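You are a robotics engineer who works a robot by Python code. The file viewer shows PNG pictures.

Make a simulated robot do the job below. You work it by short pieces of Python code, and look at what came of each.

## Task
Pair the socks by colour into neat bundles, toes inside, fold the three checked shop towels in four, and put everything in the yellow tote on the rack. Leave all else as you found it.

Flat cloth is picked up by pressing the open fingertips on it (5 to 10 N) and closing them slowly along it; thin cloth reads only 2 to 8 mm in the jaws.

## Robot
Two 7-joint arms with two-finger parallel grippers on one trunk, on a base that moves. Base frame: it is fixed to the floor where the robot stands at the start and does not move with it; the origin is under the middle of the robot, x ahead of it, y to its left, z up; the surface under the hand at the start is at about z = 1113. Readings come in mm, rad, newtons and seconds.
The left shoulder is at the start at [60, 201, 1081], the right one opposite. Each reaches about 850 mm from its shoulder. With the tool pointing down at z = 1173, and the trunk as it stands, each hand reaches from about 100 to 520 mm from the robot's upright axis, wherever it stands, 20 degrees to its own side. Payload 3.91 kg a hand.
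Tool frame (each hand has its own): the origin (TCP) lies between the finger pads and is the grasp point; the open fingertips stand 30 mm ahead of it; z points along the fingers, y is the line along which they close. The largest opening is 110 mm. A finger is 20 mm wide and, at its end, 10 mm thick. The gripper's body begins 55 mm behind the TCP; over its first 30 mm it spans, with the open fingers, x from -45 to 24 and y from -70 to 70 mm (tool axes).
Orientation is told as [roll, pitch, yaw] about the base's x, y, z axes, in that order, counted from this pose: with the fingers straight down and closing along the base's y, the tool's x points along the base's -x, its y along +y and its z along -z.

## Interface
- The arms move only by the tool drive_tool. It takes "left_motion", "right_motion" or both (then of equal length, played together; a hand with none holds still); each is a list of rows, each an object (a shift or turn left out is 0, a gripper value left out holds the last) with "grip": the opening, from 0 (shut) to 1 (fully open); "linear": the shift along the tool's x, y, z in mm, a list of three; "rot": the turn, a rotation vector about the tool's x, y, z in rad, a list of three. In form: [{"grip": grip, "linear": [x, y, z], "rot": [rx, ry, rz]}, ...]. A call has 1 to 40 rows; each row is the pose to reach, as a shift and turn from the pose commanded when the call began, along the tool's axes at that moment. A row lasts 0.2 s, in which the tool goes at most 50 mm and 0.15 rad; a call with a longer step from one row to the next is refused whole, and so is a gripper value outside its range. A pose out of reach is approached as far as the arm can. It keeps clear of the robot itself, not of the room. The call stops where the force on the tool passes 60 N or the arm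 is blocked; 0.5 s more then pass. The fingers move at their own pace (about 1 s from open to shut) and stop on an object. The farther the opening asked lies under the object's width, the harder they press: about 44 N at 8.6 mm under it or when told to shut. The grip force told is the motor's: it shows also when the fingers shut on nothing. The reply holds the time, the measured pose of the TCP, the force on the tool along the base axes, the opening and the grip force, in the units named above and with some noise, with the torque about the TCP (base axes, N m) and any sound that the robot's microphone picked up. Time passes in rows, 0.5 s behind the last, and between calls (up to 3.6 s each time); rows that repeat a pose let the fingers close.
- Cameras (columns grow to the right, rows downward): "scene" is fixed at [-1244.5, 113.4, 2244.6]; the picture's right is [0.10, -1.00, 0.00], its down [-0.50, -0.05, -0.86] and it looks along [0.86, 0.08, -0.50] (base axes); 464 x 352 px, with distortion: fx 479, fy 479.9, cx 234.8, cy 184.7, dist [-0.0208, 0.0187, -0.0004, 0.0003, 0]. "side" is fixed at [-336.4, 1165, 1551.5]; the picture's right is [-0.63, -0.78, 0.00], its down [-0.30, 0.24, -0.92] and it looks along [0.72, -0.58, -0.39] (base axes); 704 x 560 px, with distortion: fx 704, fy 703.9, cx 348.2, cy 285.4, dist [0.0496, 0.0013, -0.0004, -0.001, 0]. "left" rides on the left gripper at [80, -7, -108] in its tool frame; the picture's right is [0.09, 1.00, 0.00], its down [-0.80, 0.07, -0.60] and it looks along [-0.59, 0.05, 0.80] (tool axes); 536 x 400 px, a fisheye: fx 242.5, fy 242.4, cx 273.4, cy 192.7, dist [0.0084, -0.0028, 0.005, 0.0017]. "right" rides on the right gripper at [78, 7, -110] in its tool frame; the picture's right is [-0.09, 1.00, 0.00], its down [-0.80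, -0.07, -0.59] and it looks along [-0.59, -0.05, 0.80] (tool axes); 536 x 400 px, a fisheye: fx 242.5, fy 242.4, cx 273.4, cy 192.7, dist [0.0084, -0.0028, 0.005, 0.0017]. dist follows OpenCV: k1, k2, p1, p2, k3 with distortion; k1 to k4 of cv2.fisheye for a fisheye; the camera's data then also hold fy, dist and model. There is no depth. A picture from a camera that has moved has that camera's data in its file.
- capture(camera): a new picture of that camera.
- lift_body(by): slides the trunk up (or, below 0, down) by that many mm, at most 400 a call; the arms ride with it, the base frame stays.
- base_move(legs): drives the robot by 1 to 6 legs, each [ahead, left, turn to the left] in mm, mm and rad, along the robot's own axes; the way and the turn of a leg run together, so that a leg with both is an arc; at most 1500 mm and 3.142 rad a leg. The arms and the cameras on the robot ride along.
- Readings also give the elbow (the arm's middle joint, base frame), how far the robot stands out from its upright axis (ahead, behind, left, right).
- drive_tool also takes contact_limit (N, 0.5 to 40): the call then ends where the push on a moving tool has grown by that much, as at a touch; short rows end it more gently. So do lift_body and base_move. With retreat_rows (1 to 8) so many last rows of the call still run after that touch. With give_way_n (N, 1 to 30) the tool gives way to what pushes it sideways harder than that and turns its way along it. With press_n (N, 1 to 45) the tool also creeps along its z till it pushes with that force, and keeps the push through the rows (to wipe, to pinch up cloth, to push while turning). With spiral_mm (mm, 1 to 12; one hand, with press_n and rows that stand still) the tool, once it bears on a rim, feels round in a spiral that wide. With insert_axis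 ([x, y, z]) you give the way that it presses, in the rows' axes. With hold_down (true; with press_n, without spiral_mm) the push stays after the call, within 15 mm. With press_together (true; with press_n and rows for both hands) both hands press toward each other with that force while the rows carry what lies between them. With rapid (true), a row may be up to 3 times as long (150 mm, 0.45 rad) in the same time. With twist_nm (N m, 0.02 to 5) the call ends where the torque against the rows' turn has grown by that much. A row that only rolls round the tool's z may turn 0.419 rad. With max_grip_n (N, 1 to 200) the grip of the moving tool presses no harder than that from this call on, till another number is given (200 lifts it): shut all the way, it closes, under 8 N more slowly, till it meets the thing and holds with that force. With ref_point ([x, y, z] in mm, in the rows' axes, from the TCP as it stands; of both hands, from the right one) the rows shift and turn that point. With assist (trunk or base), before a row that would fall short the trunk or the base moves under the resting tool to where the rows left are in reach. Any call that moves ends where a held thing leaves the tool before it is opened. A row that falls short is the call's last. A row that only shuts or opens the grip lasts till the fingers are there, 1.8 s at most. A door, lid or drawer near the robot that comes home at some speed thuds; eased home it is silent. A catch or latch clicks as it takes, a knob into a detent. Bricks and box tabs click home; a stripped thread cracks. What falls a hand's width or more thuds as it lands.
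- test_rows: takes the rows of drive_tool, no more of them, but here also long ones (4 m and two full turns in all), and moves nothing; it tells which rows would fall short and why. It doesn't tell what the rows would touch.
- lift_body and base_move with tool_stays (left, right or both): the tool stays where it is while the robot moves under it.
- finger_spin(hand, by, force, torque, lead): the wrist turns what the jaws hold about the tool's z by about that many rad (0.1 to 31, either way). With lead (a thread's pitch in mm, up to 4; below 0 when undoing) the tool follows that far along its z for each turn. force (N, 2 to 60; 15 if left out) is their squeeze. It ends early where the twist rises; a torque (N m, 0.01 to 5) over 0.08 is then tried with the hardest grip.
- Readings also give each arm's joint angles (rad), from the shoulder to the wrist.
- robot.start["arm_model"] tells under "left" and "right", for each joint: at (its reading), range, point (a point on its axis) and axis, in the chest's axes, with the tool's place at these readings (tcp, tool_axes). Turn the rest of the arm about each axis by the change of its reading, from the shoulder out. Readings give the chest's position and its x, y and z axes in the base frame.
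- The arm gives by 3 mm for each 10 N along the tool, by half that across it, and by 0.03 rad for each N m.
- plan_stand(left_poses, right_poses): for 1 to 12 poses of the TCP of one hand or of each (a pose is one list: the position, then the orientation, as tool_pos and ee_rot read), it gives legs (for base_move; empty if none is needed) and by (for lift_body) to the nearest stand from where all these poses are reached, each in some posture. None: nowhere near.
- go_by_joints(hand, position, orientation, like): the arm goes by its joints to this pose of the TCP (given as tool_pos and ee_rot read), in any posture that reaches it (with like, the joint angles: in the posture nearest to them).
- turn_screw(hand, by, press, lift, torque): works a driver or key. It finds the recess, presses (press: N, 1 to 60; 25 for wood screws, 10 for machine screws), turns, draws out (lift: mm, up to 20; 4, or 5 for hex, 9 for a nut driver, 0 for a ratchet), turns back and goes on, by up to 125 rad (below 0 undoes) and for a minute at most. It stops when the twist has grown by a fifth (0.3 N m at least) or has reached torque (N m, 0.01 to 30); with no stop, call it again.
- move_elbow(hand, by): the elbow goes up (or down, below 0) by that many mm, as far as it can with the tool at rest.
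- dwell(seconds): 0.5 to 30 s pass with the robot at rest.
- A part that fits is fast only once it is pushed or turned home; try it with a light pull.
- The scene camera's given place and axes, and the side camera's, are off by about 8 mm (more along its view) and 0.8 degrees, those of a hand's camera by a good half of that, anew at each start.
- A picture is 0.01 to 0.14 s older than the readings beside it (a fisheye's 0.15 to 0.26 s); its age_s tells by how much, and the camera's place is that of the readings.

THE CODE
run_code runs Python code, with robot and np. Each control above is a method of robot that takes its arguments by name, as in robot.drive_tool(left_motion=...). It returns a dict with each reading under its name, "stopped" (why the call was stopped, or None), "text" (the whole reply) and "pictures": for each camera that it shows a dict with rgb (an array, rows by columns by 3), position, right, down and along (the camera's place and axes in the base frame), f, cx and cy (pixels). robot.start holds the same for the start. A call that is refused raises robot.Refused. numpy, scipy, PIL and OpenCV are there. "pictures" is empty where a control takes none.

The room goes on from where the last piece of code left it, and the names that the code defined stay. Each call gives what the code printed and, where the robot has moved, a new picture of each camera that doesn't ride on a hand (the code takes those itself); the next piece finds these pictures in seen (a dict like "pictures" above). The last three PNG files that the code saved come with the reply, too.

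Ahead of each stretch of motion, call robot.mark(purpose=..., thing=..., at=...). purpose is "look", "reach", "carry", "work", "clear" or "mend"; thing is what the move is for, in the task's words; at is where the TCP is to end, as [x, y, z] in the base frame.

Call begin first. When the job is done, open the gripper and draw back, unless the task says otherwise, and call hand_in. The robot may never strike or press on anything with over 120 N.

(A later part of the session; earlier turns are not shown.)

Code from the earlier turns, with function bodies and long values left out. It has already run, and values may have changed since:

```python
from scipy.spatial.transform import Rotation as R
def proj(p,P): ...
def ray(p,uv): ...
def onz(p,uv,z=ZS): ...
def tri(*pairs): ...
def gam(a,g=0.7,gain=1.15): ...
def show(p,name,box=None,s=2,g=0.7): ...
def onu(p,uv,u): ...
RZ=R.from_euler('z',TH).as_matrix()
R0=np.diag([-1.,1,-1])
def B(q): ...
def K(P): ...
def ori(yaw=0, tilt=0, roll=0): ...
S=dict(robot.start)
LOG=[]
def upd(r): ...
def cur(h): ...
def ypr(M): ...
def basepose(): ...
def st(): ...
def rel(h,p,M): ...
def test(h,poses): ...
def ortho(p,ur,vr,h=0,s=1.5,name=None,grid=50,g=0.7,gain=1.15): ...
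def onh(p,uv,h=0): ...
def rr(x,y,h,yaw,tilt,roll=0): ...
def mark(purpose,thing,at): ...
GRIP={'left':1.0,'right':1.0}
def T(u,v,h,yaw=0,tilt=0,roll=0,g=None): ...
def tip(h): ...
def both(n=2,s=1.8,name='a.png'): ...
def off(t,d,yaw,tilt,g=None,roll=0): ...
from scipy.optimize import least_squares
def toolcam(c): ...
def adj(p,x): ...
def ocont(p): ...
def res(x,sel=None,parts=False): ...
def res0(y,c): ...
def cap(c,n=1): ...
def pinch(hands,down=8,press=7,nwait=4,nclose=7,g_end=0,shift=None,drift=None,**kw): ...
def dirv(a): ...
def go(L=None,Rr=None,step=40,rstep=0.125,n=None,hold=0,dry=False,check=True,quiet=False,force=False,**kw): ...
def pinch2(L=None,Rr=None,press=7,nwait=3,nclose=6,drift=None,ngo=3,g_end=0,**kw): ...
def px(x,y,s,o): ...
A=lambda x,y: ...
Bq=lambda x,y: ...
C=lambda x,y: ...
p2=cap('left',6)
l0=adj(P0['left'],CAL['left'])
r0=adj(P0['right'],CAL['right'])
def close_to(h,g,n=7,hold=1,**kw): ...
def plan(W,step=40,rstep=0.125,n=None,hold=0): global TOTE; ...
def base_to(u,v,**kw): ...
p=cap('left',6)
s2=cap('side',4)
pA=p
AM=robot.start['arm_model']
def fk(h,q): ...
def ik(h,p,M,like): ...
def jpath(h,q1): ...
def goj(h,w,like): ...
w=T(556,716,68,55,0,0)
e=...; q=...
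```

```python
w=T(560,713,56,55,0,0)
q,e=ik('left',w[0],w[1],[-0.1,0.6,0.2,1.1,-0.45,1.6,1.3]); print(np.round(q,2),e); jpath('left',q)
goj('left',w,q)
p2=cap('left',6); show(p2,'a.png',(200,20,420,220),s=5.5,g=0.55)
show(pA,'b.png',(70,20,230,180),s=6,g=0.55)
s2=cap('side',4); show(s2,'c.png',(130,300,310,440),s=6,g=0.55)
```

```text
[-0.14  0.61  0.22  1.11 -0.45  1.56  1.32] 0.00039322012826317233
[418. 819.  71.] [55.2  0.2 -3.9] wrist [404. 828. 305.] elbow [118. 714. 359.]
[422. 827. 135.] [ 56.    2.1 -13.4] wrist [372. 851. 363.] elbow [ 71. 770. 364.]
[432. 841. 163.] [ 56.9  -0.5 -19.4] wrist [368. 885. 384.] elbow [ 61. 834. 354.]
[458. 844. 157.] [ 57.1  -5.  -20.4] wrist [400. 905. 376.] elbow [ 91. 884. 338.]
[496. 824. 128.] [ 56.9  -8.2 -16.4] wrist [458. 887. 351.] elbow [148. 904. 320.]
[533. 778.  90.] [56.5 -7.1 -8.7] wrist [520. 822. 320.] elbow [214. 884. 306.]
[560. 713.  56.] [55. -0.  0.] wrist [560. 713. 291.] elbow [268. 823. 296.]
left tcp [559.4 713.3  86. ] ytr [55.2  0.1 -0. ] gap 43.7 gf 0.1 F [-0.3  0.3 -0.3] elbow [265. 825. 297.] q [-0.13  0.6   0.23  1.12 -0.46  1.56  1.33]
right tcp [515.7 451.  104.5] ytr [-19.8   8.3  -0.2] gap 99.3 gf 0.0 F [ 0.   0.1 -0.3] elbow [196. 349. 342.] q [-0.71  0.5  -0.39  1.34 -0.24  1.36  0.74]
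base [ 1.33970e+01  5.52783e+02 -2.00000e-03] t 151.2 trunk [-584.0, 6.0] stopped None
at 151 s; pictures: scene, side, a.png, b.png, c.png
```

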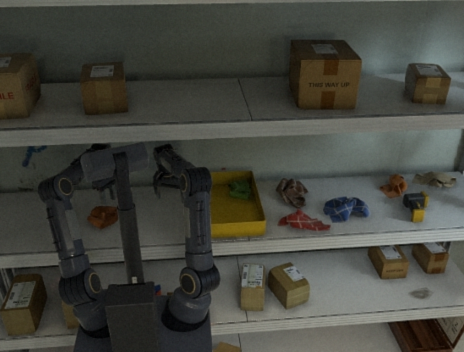

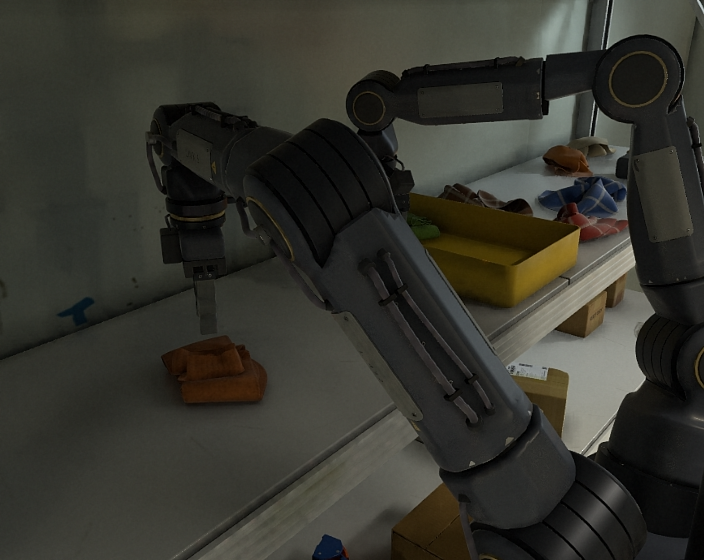

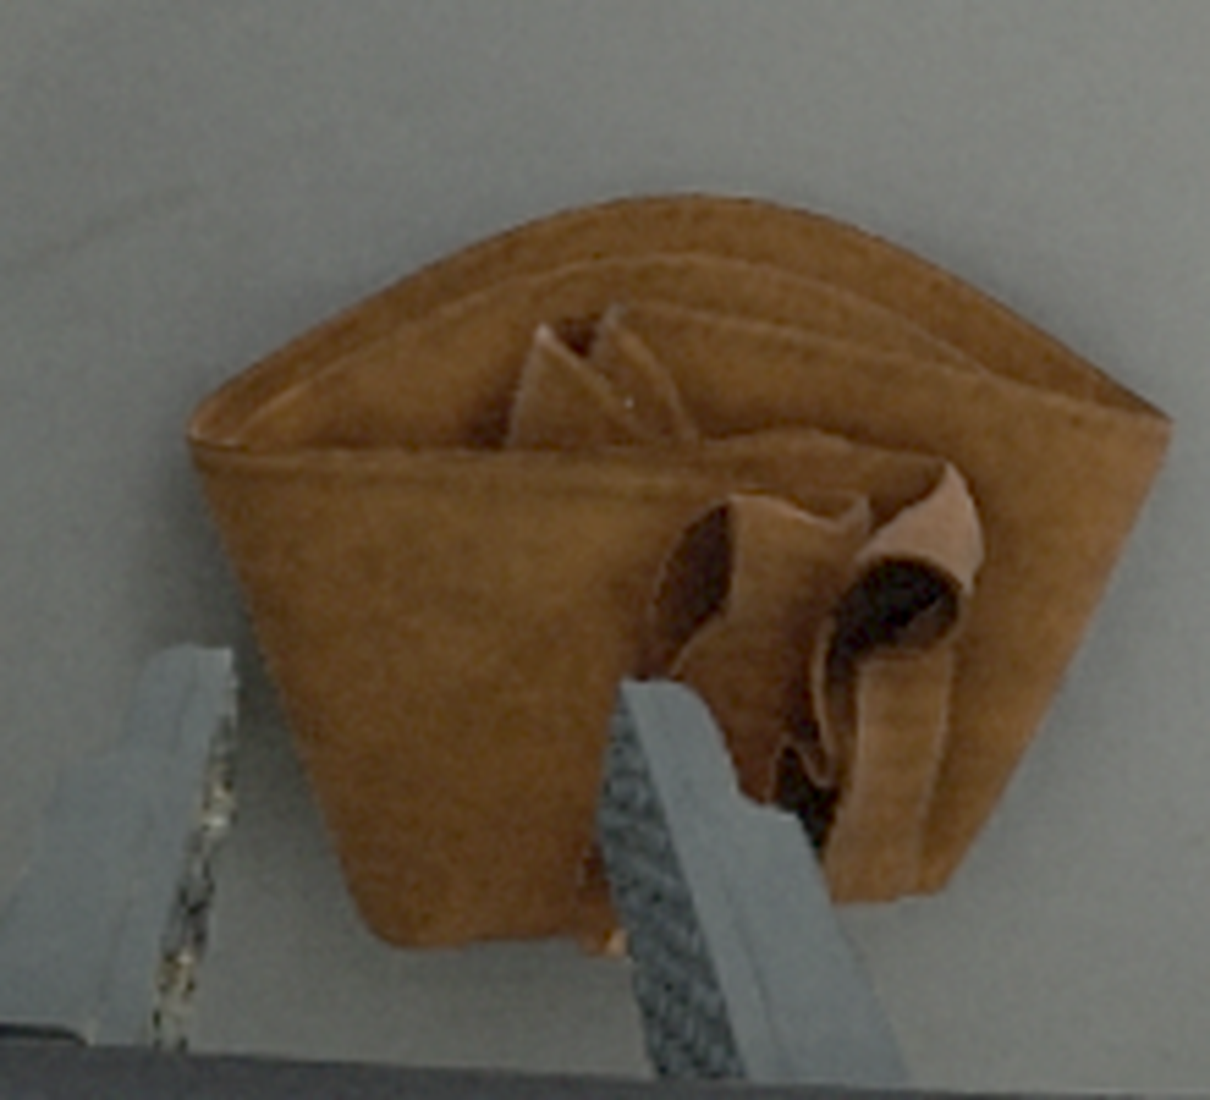

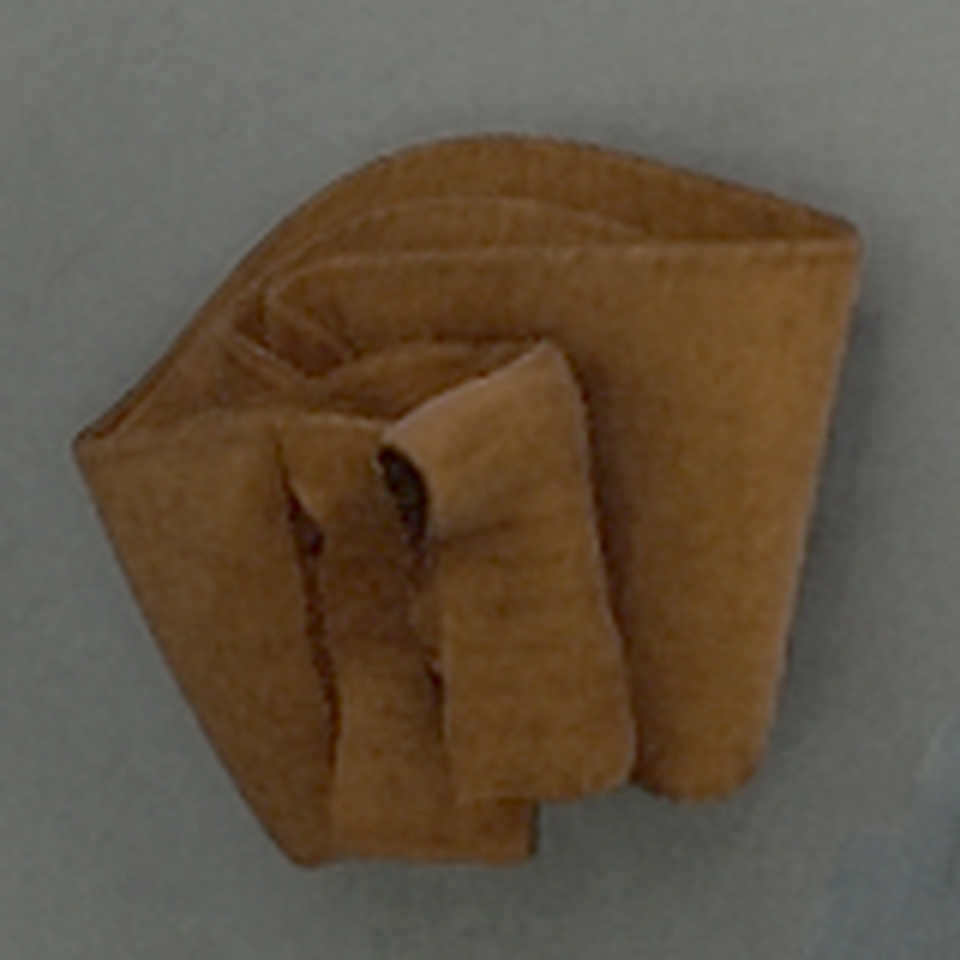

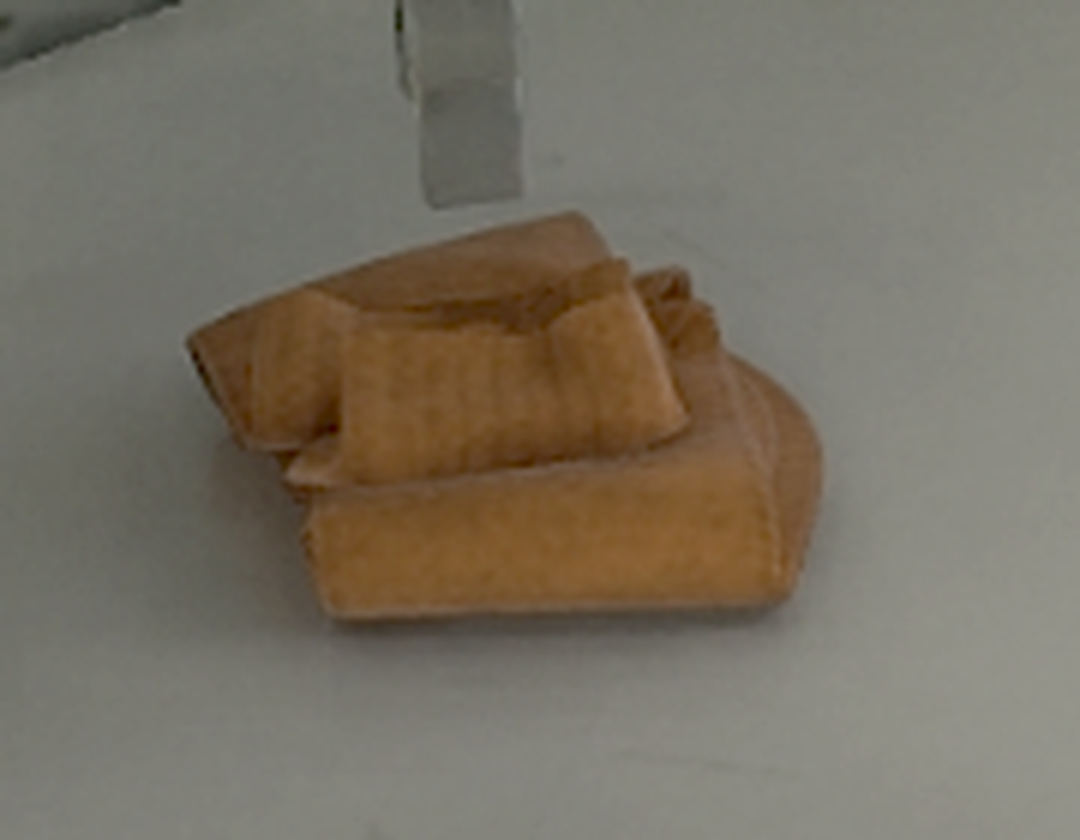

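```python
A=lambda x,y:(pA,px(x,y,6,(70,20))); Bq=lambda x,y:(p2,px(x,y,5.5,(200,20))); C=lambda x,y:(s2,px(x,y,6,(130,300)))
for nm,prs in dict(outer_edge_r=[A(280,425),Bq(730,497)],inner_edge_r=[A(385,440),Bq(870,553)],inner_bend_r=[A(548,343),Bq(948,462),C(688,420)],outer_edge_l=[A(330,850),Bq(580,930)],outer_l_top=[A(335,735),C(310,292)],outer_bend_l=[A(532,858),C(250,445)],inner_edge_l=[A(458,798),C(345,335)],inner_bend_l=[A(630,780),C(335,485)],back=[A(80,440),Bq(192,432)],backl=[A(300,865),Bq(385,945),C(188,342)],F=[A(858,235),Bq(1168,420),C(785,600)]).items():
    X,e=tri(*prs); print(nm,np.round(K(X)),np.round(e,1))
```

```text
outer_edge_r [514. 711.  39.] [1.3 1.3]
inner_edge_r [500. 725.  41.] [0.6 0.6]
inner_bend_r [481. 726.  24.] [2.7 1.3 2.6]
outer_edge_l [561. 765.  37.] [2.4 2.4]
outer_l_top [550. 754.  39.] [4.7 4.7]
outer_bend_l [534. 789.  30.] [1.8 1.8]
inner_edge_l [522. 772.  50.] [0.3 0.3]
inner_bend_l [510. 788.  29.] [1.5 1.5]
back [575. 676.  13.] [1.4 1.4]
backl [592. 762.  20.] [3.  1.7 2.4]
F [439. 741.   8.] [1.5 0.9 2.4]
at 151 s; pictures: none, as the robot has not moved
```

```python
Lw=[T(562,716,46,55,0,0,g=0),T(558,720,32,55,0,0,g=0),T(535,737,32,55,0,-2),T(512,753,34,55,0,-6),T(488,770,38,55,0,-10),T(462,788,43,55,0,-10),T(448,798,66,55,0,-6)]
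go(Lw,step=11)
p=cap('left',6); show(p,'a.png',(90,20,330,220),s=5,g=0.55)
s2=cap('side',4); show(s2,'b.png',(130,300,310,440),s=6,g=0.55)
ortho(p,(380,620),(640,860),h=15,s=3.5,grid=20,name='c.png',g=0.55)
```

```text
left tcp [446.  800.1  95.4] ytr [54.6 -0.2 -5.9] gap 0.0 gf 33.3 F [-0.1 -0.3 -0.4] elbow [123. 873. 339.] q [ 0.08  0.14  0.22  1.61 -0.34  1.35  1.14]
right tcp [515.8 451.3 104.5] ytr [-19.8   8.3  -0.2] gap 99.3 gf 0.2 F [-0.1  0.  -0.4] elbow [197. 349. 341.] q [-0.71  0.5  -0.39  1.33 -0.24  1.36  0.74]
base [ 1.33970e+01  5.52783e+02 -2.00000e-03] t 156.4 trunk [-584.0, 6.0] stopped None
at 156 s; pictures: scene, side, a.png, b.png, c.png
```

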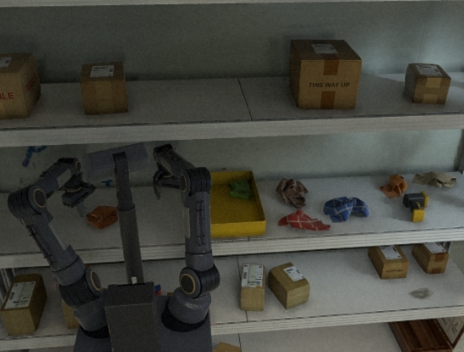

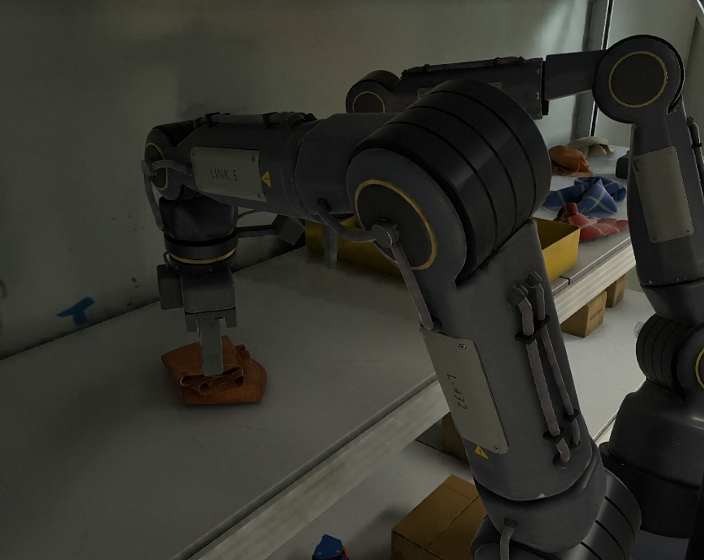

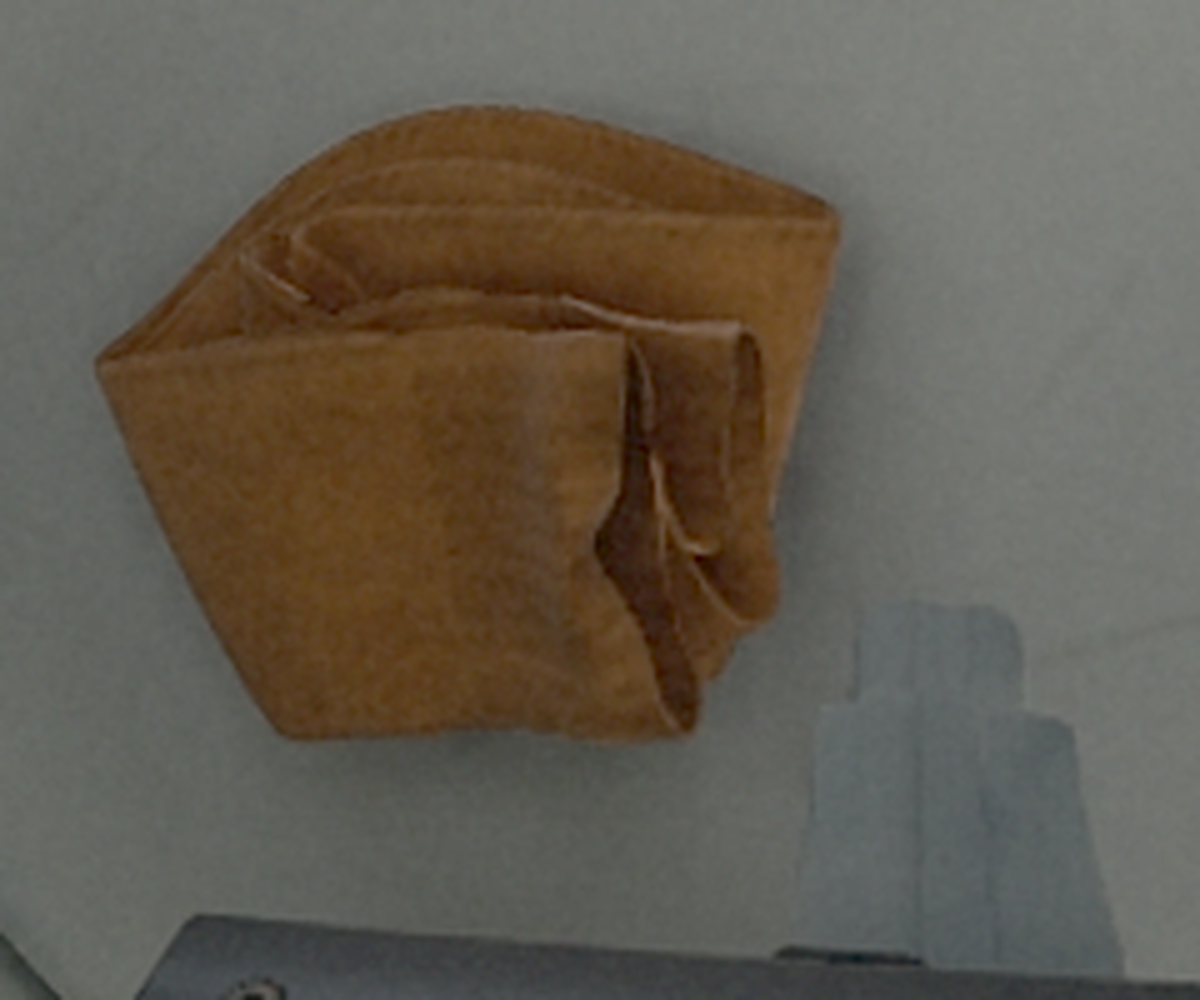

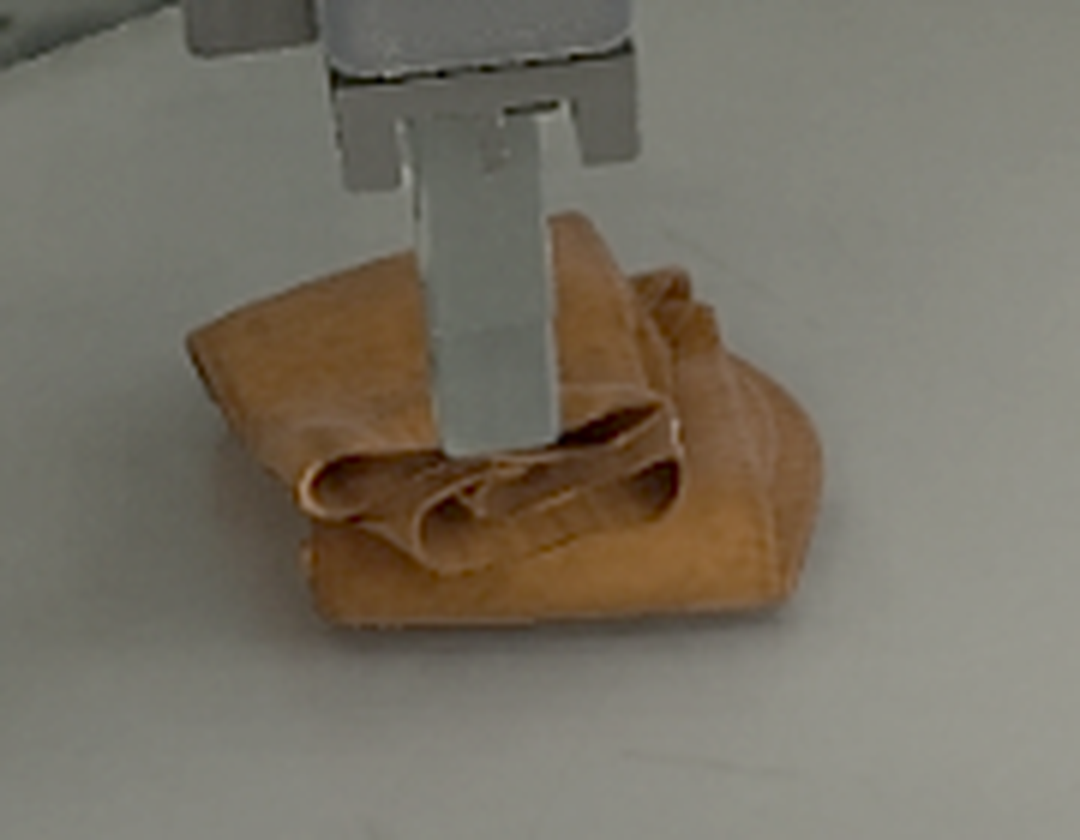

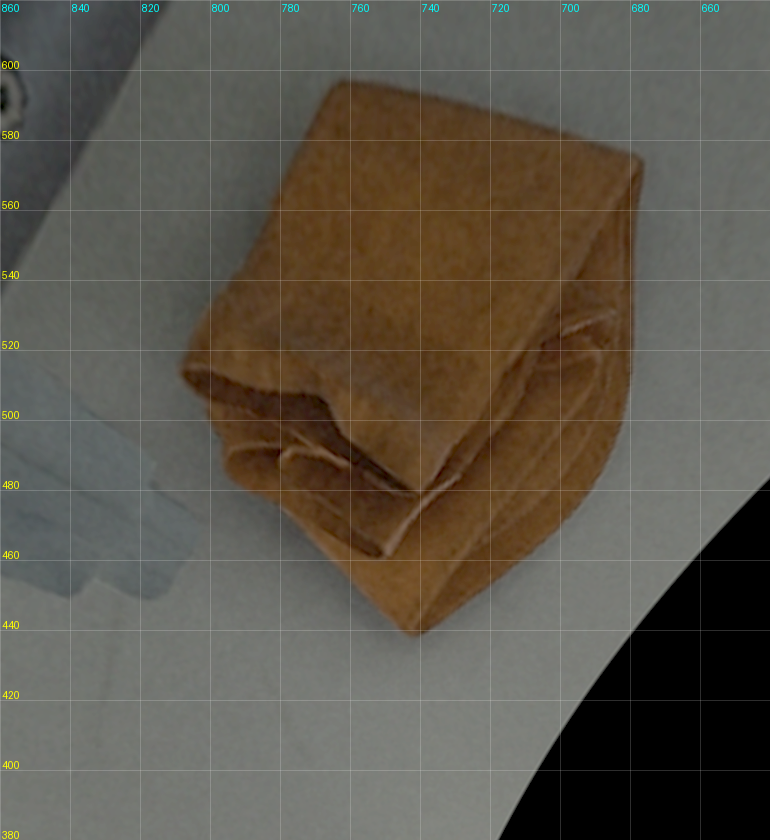

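```python
Lw=[T(430,850,85,35,0,0,g=20),T(380,930,100,0,0,0,g=44)]
Rw=[T(520,600,85,-23,4,5,g=108),T(520,727,62,-25.5,0,7,g=110)]
mark('reach','orange sock bundle',(522,730,32))
go(Lw,Rw,quiet=True)
p=cap('right',3); show(p,'a.png',None,s=2,g=0.6)
ortho(p,(400,620),(640,840),h=15,s=3.5,grid=20,name='c.png',g=0.55)
```

```text
at 160 s; pictures: scene, side, a.png, c.png
```

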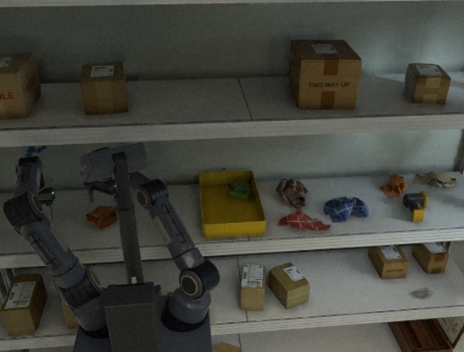

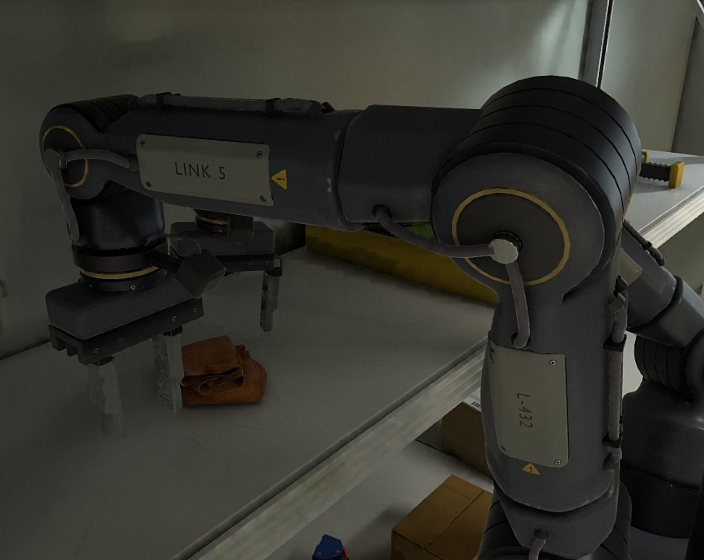

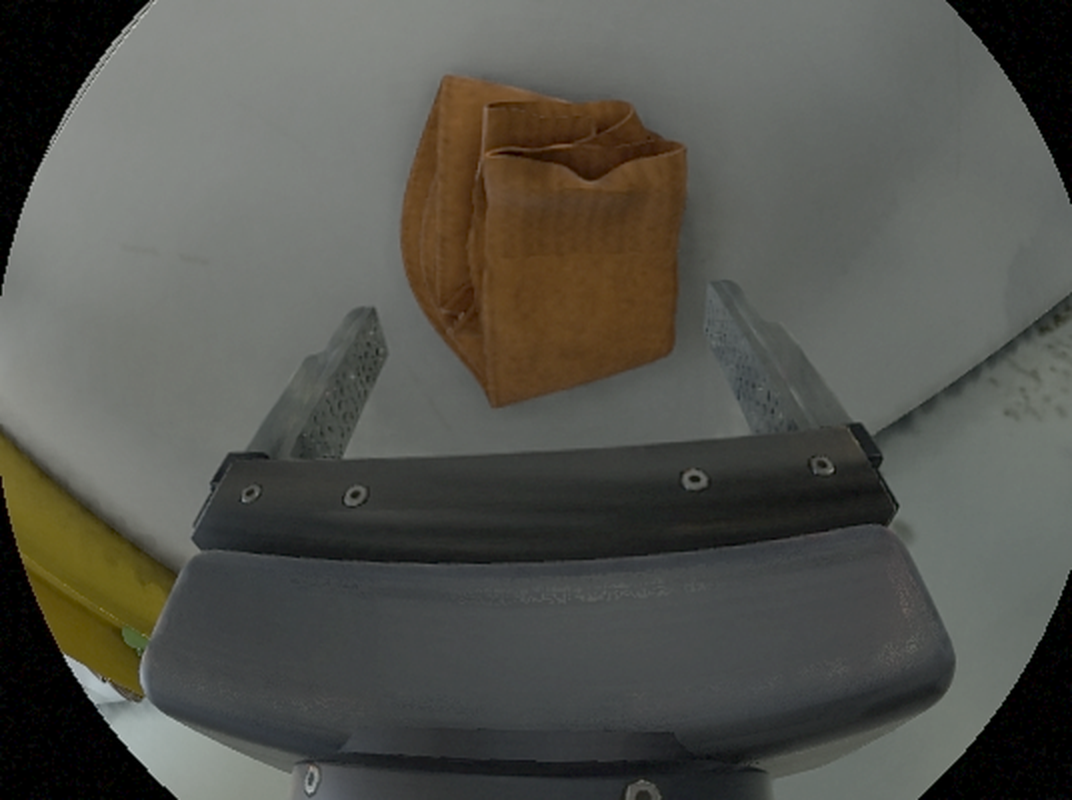

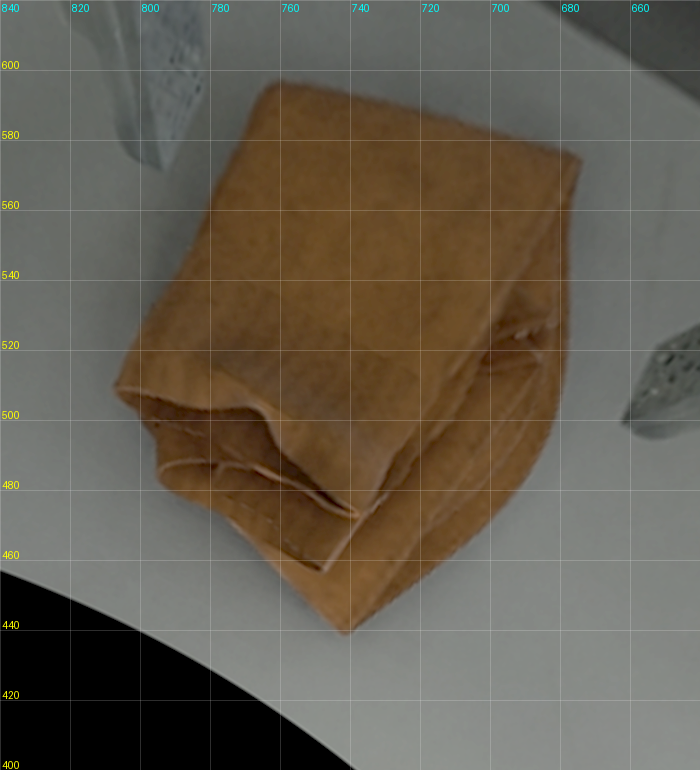

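```python
go(None,[T(524,733,38,-25.5,0,3),T(524.5,733,8,-25.5,0,0),T(524.5,733,2.2,-25.5,0,0)],step=14,quiet=True)
close_to('right',28,n=8,hold=1); print(S['right_finger_gap'],S['right_gripper_force'])
mark('carry','orange sock bundle',(672,262,38))
go(None,[T(522,726,42,-24,0,4),T(525,640,102,-17,4,4)],step=24)
p=cap('right',3); show(p,'a.png',None,s=2,g=0.6)
```

```text
28.3 2.7
STOPPED stopped in row 3 (right hand): the held thing left the tool; the commanded pose is now the measured one
left tcp [379.4 930.1 130.3] ytr [-0.1 -0.1  0.1] gap 43.7 gf 0.2 F [ 0.1  0.3 -0.3] elbow [ 71. 869. 344.] q [ 0.29 -0.01  0.1   1.54 -0.35  1.55 -0.19]
right tcp [521.2 726.6  65.3] ytr [-24.4   0.1   3.4] gap 28.1 gf 2.1 F [-0.2  0.1 -0.4] elbow [277. 512. 243.] q [-0.84  1.12 -0.25  0.61 -0.02  1.6   1.13]
base [ 1.33970e+01  5.52783e+02 -2.00000e-03] t 167.0 trunk [-583.0, 7.0] stopped stopped in row 3 (right hand): the held thing left the tool; the commanded pose is now the measured one
at 167 s; pictures: scene, side, a.png
```

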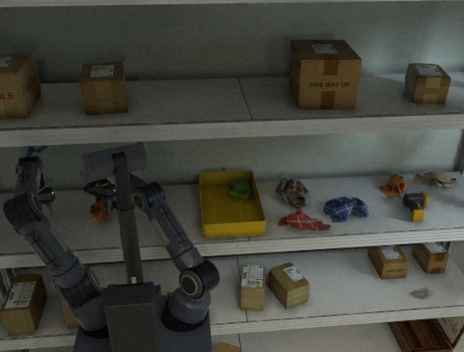

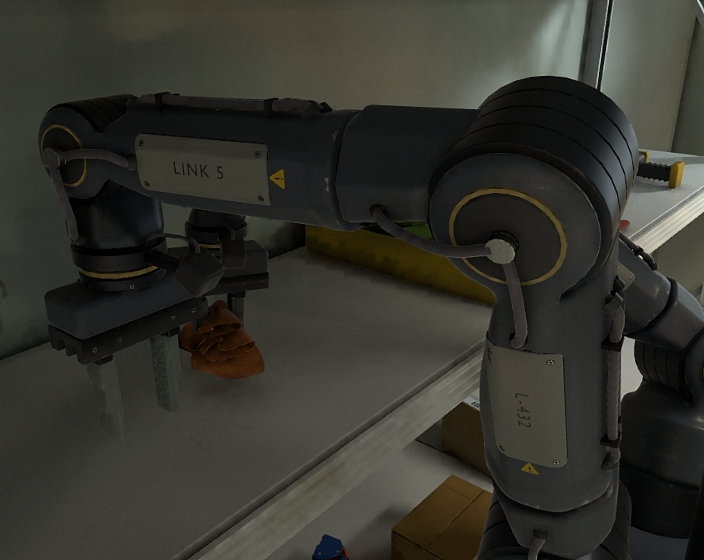

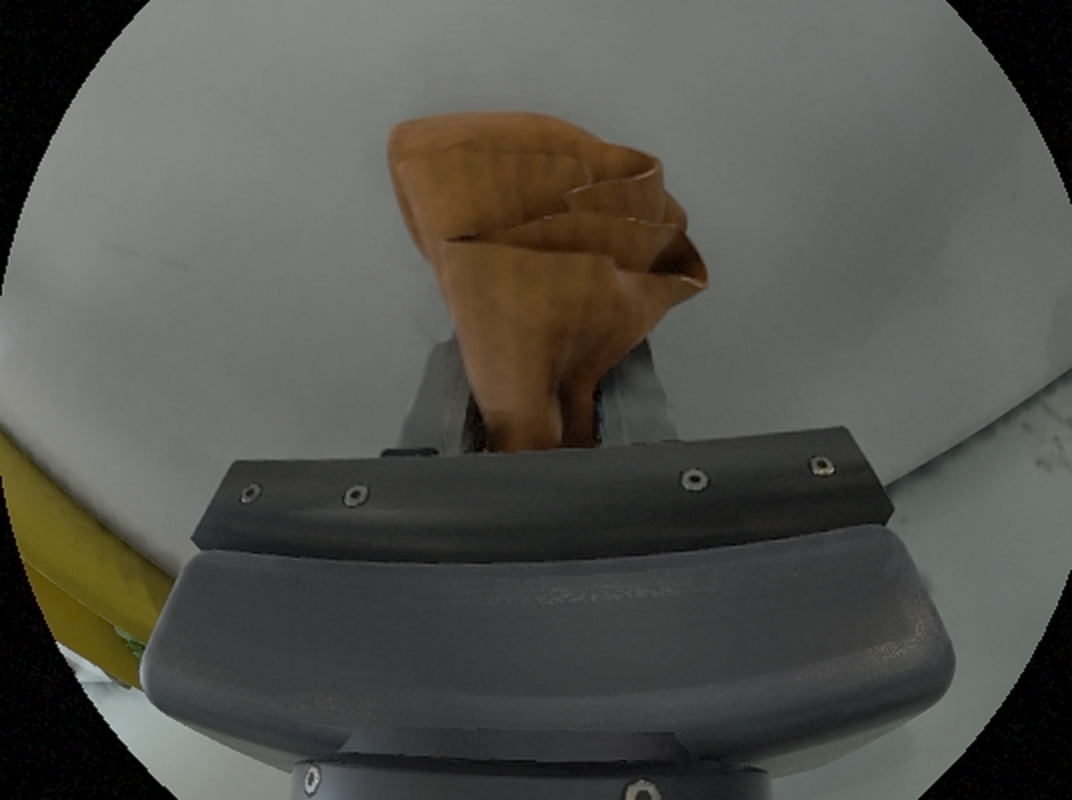

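```python
s2=cap('side',4); show(s2,'b.png',(140,260,320,420),s=6,g=0.55)
p=cap('left',4); show(p,'a.png',(0,100,220,300),s=5,g=0.55)
```

```text
at 167 s; pictures: b.png, a.png
```

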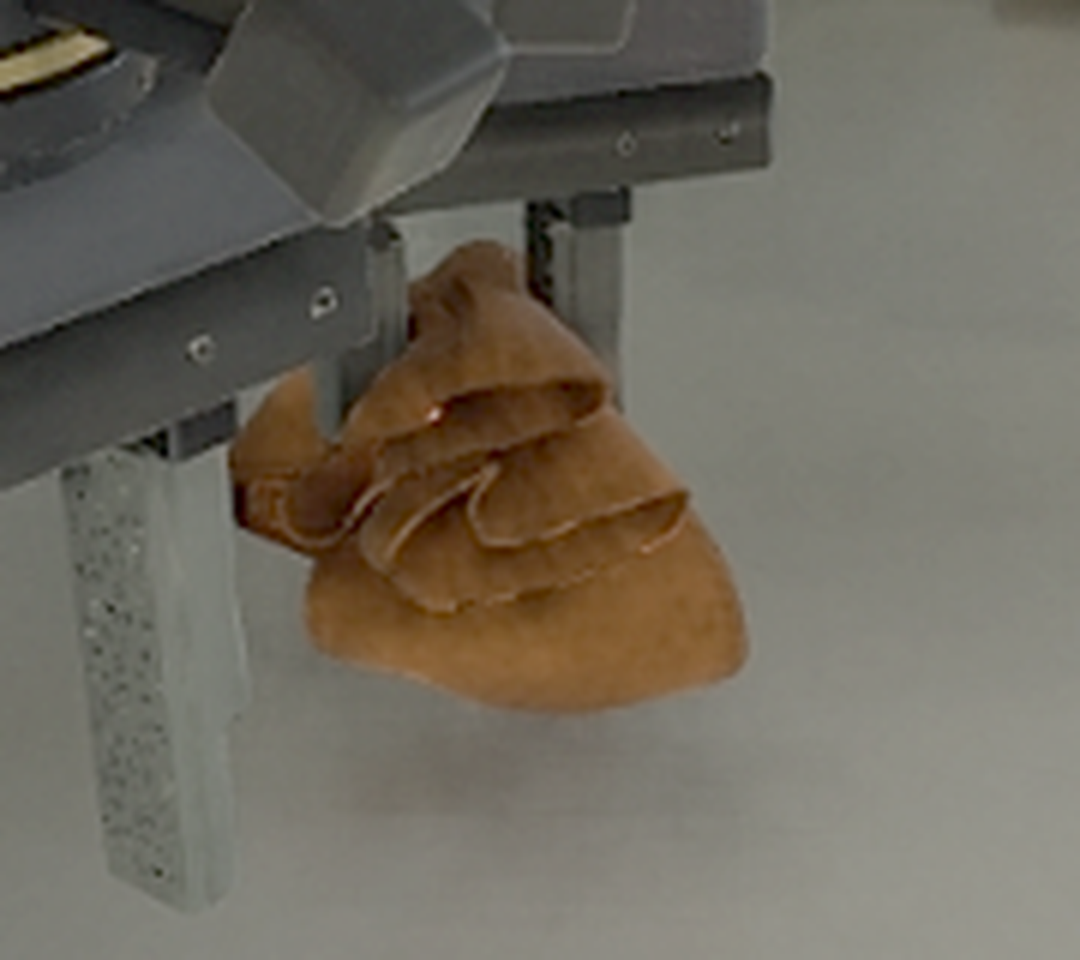

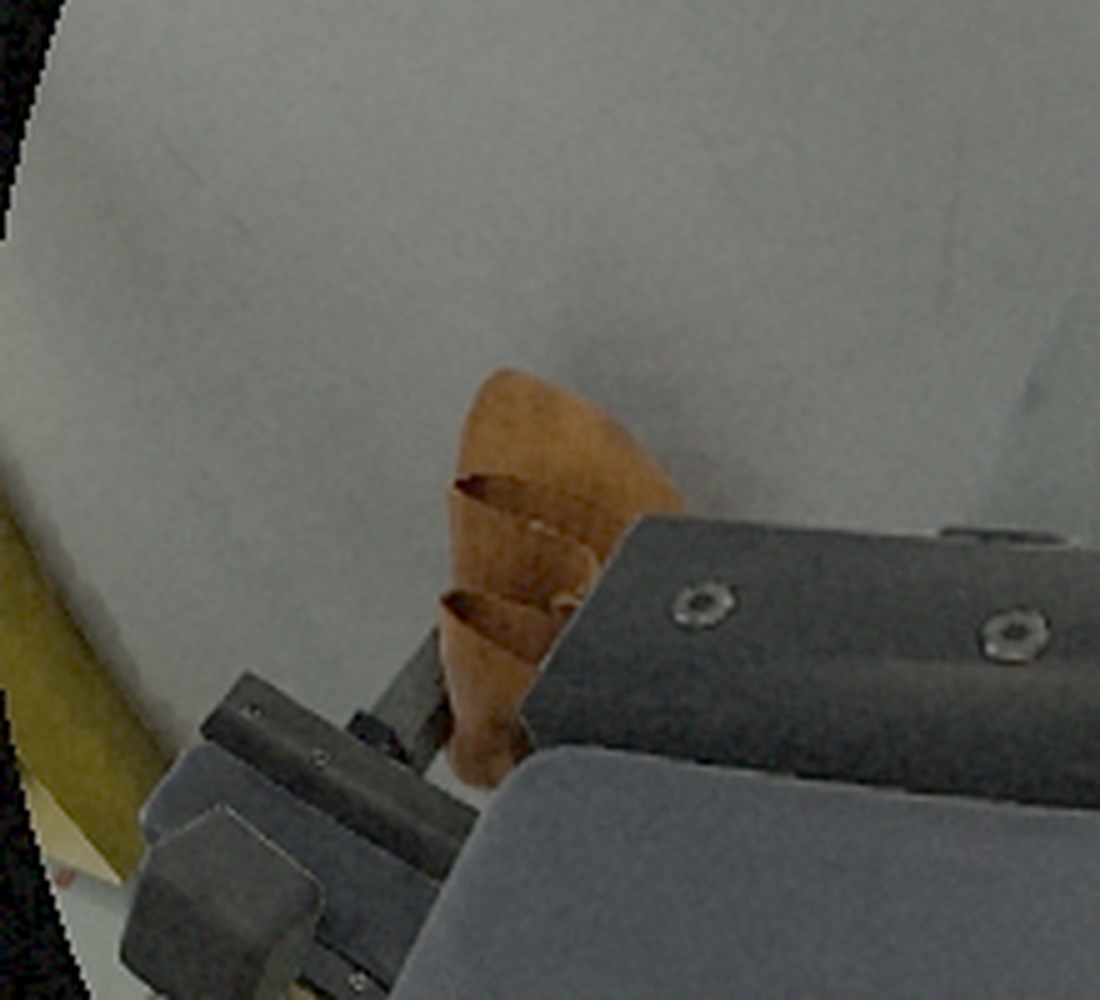

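```python
GRIP['right']=23.5/110
go(None,[T(524,690,85,-20,3,4),T(560,480,120,-10,8),T(655,278,110,0,13),T(673,263,55,0,8),T(675,262,9,0,6)],step=34)
p=cap('right',3); show(p,'a.png',None,s=2,g=0.6)
```

```text
left tcp [379.5 929.6 130.5] ytr [-0.1 -0.1  0.2] gap 43.7 gf 0.1 F [-0.2 -0.1  0. ] elbow [ 71. 869. 344.] q [ 0.3  -0.01  0.1   1.54 -0.35  1.54 -0.19]
right tcp [672.8 261.5  38.4] ytr [-0.1  6.2  0.2] gap 23.9 gf 3.7 F [-0.  -0.1  1.8] elbow [338. 295. 229.] q [-0.06  0.9  -0.26  0.61 -0.13  1.51 -0.11]
base [ 1.33970e+01  5.52783e+02 -2.00000e-03] t 172.1 trunk [-583.0, 7.0] stopped None
at 173 s; pictures: scene, side, a.png
```

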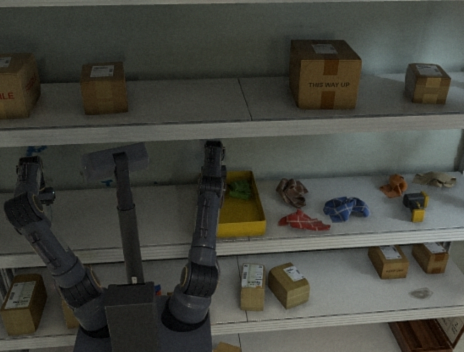

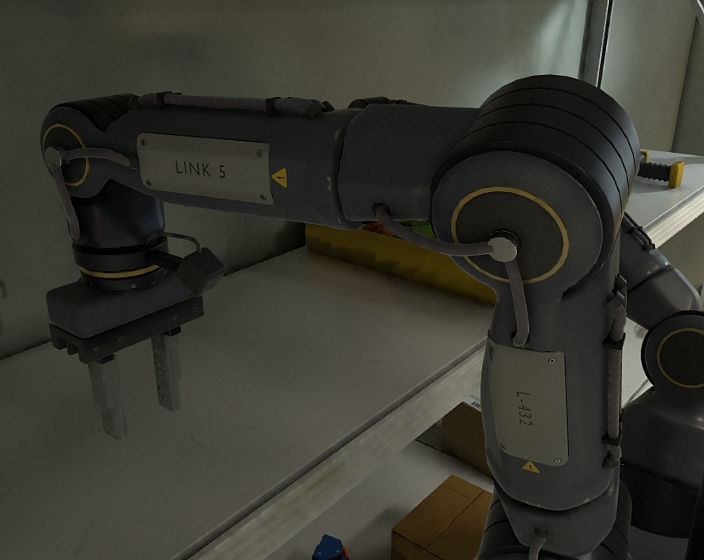

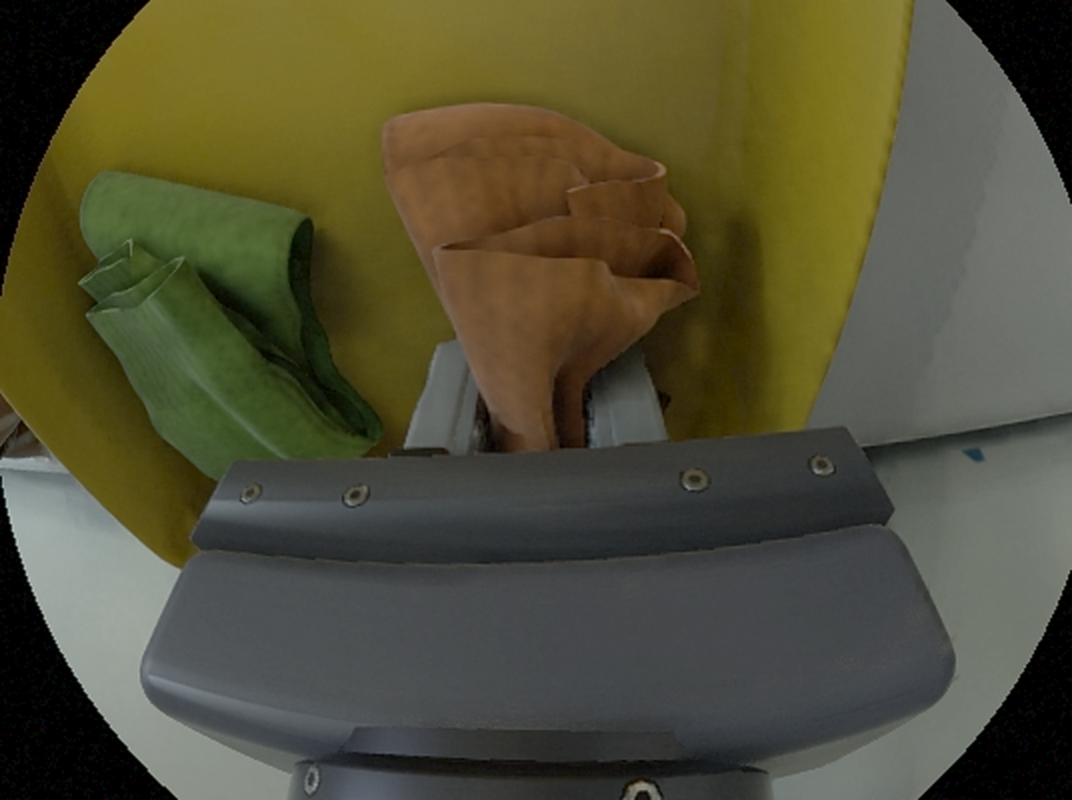

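```python
mark('clear','orange sock bundle',(650,240,135))
go(None,[T(675,262,12,0,6,g=48),T(674,261,18,0,7,g=76),T(668,259,72,0,11),T(645,235,108,0,14)],step=22,quiet=True)
p=cap('right',3); show(p,'b.png',None,s=2,g=0.6)
mark('reach','red towel',(430,0,140))
go(None,[T(540,110,118,-15,8,g=50),T(440,-5,112,-35,5,g=36)],step=40)
pr=cap('right',5); show(pr,'a.png',None,s=2.5,g=0.6)
```

```text
left tcp [379.6 928.7 130.6] ytr [-0.1 -0.1  0.2] gap 43.7 gf 0.1 F [-0.2 -0.3 -0.3] elbow [ 72. 869. 344.] q [ 0.29 -0.01  0.1   1.54 -0.35  1.55 -0.19]
right tcp [438.5  -4.2 142. ] ytr [-34.6   5.1   0.3] gap 35.9 gf 0.1 F [-0.   0.3 -0.4] elbow [189. 211. 312.] q [ 0.28  0.36 -0.46  0.9  -0.09  1.6  -0.12]
base [ 1.33970e+01  5.52783e+02 -2.00000e-03] t 179.3 trunk [-583.0, 7.0] stopped None
at 179 s; pictures: scene, side, b.png, a.png
```

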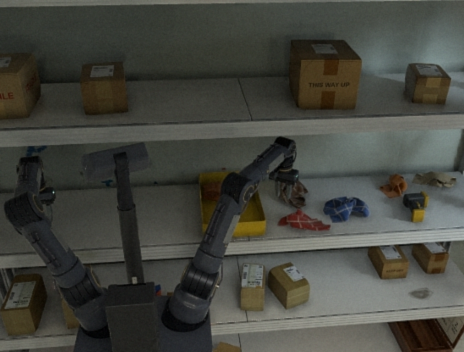

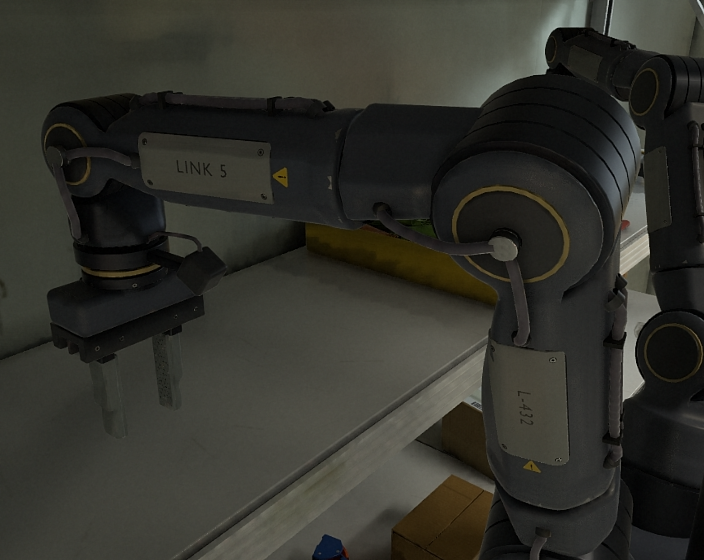

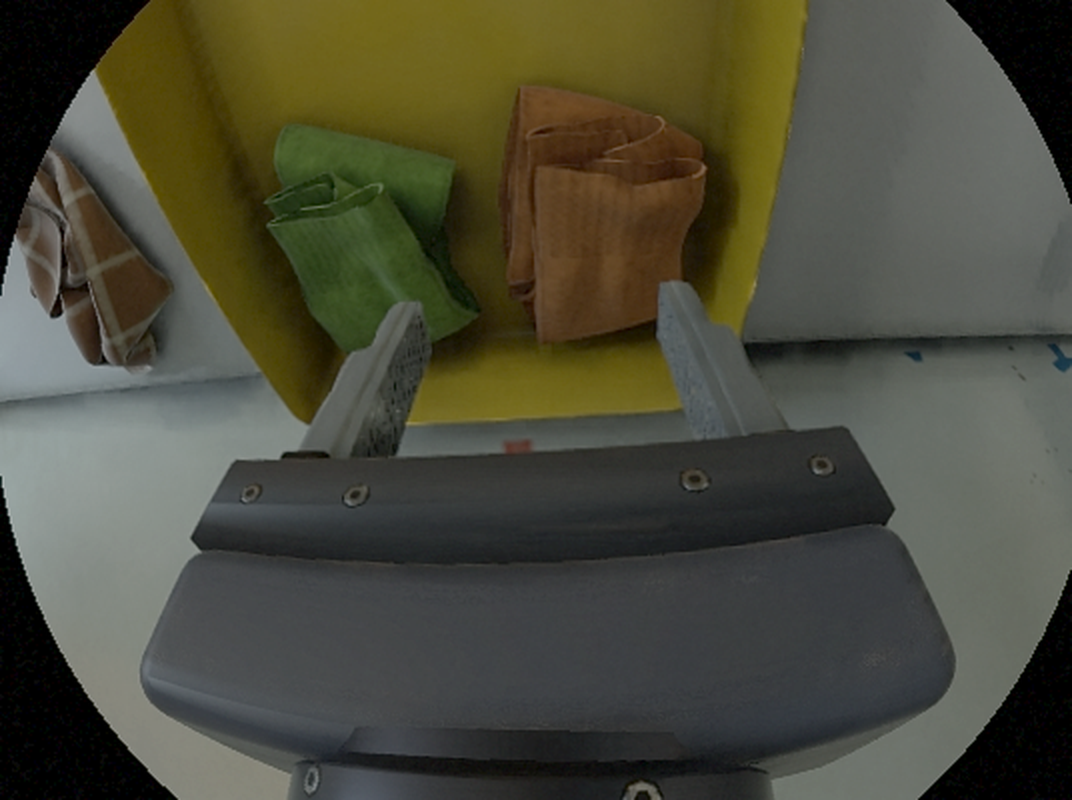

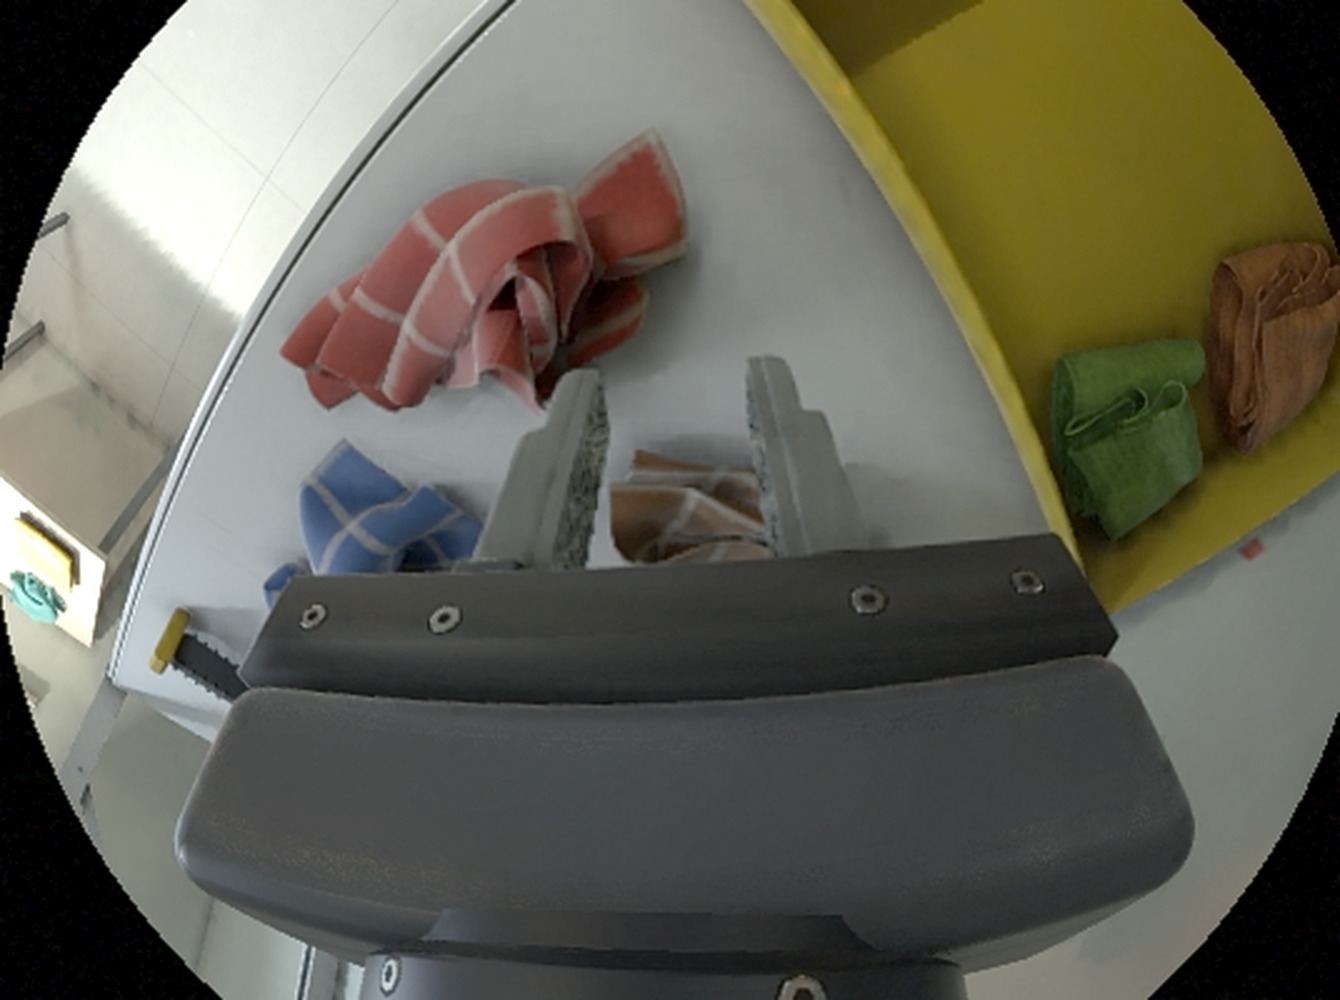

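```python
show(pr,'a.png',(100,40,290,180),s=7,g=0.7)
show(r0,'b.png',(175,140,345,235),s=8,g=0.7)
show(l0,'c.png',(30,130,135,210),s=11,g=0.6)
```

```text
at 179 s; pictures: a.png, b.png, c.png
```

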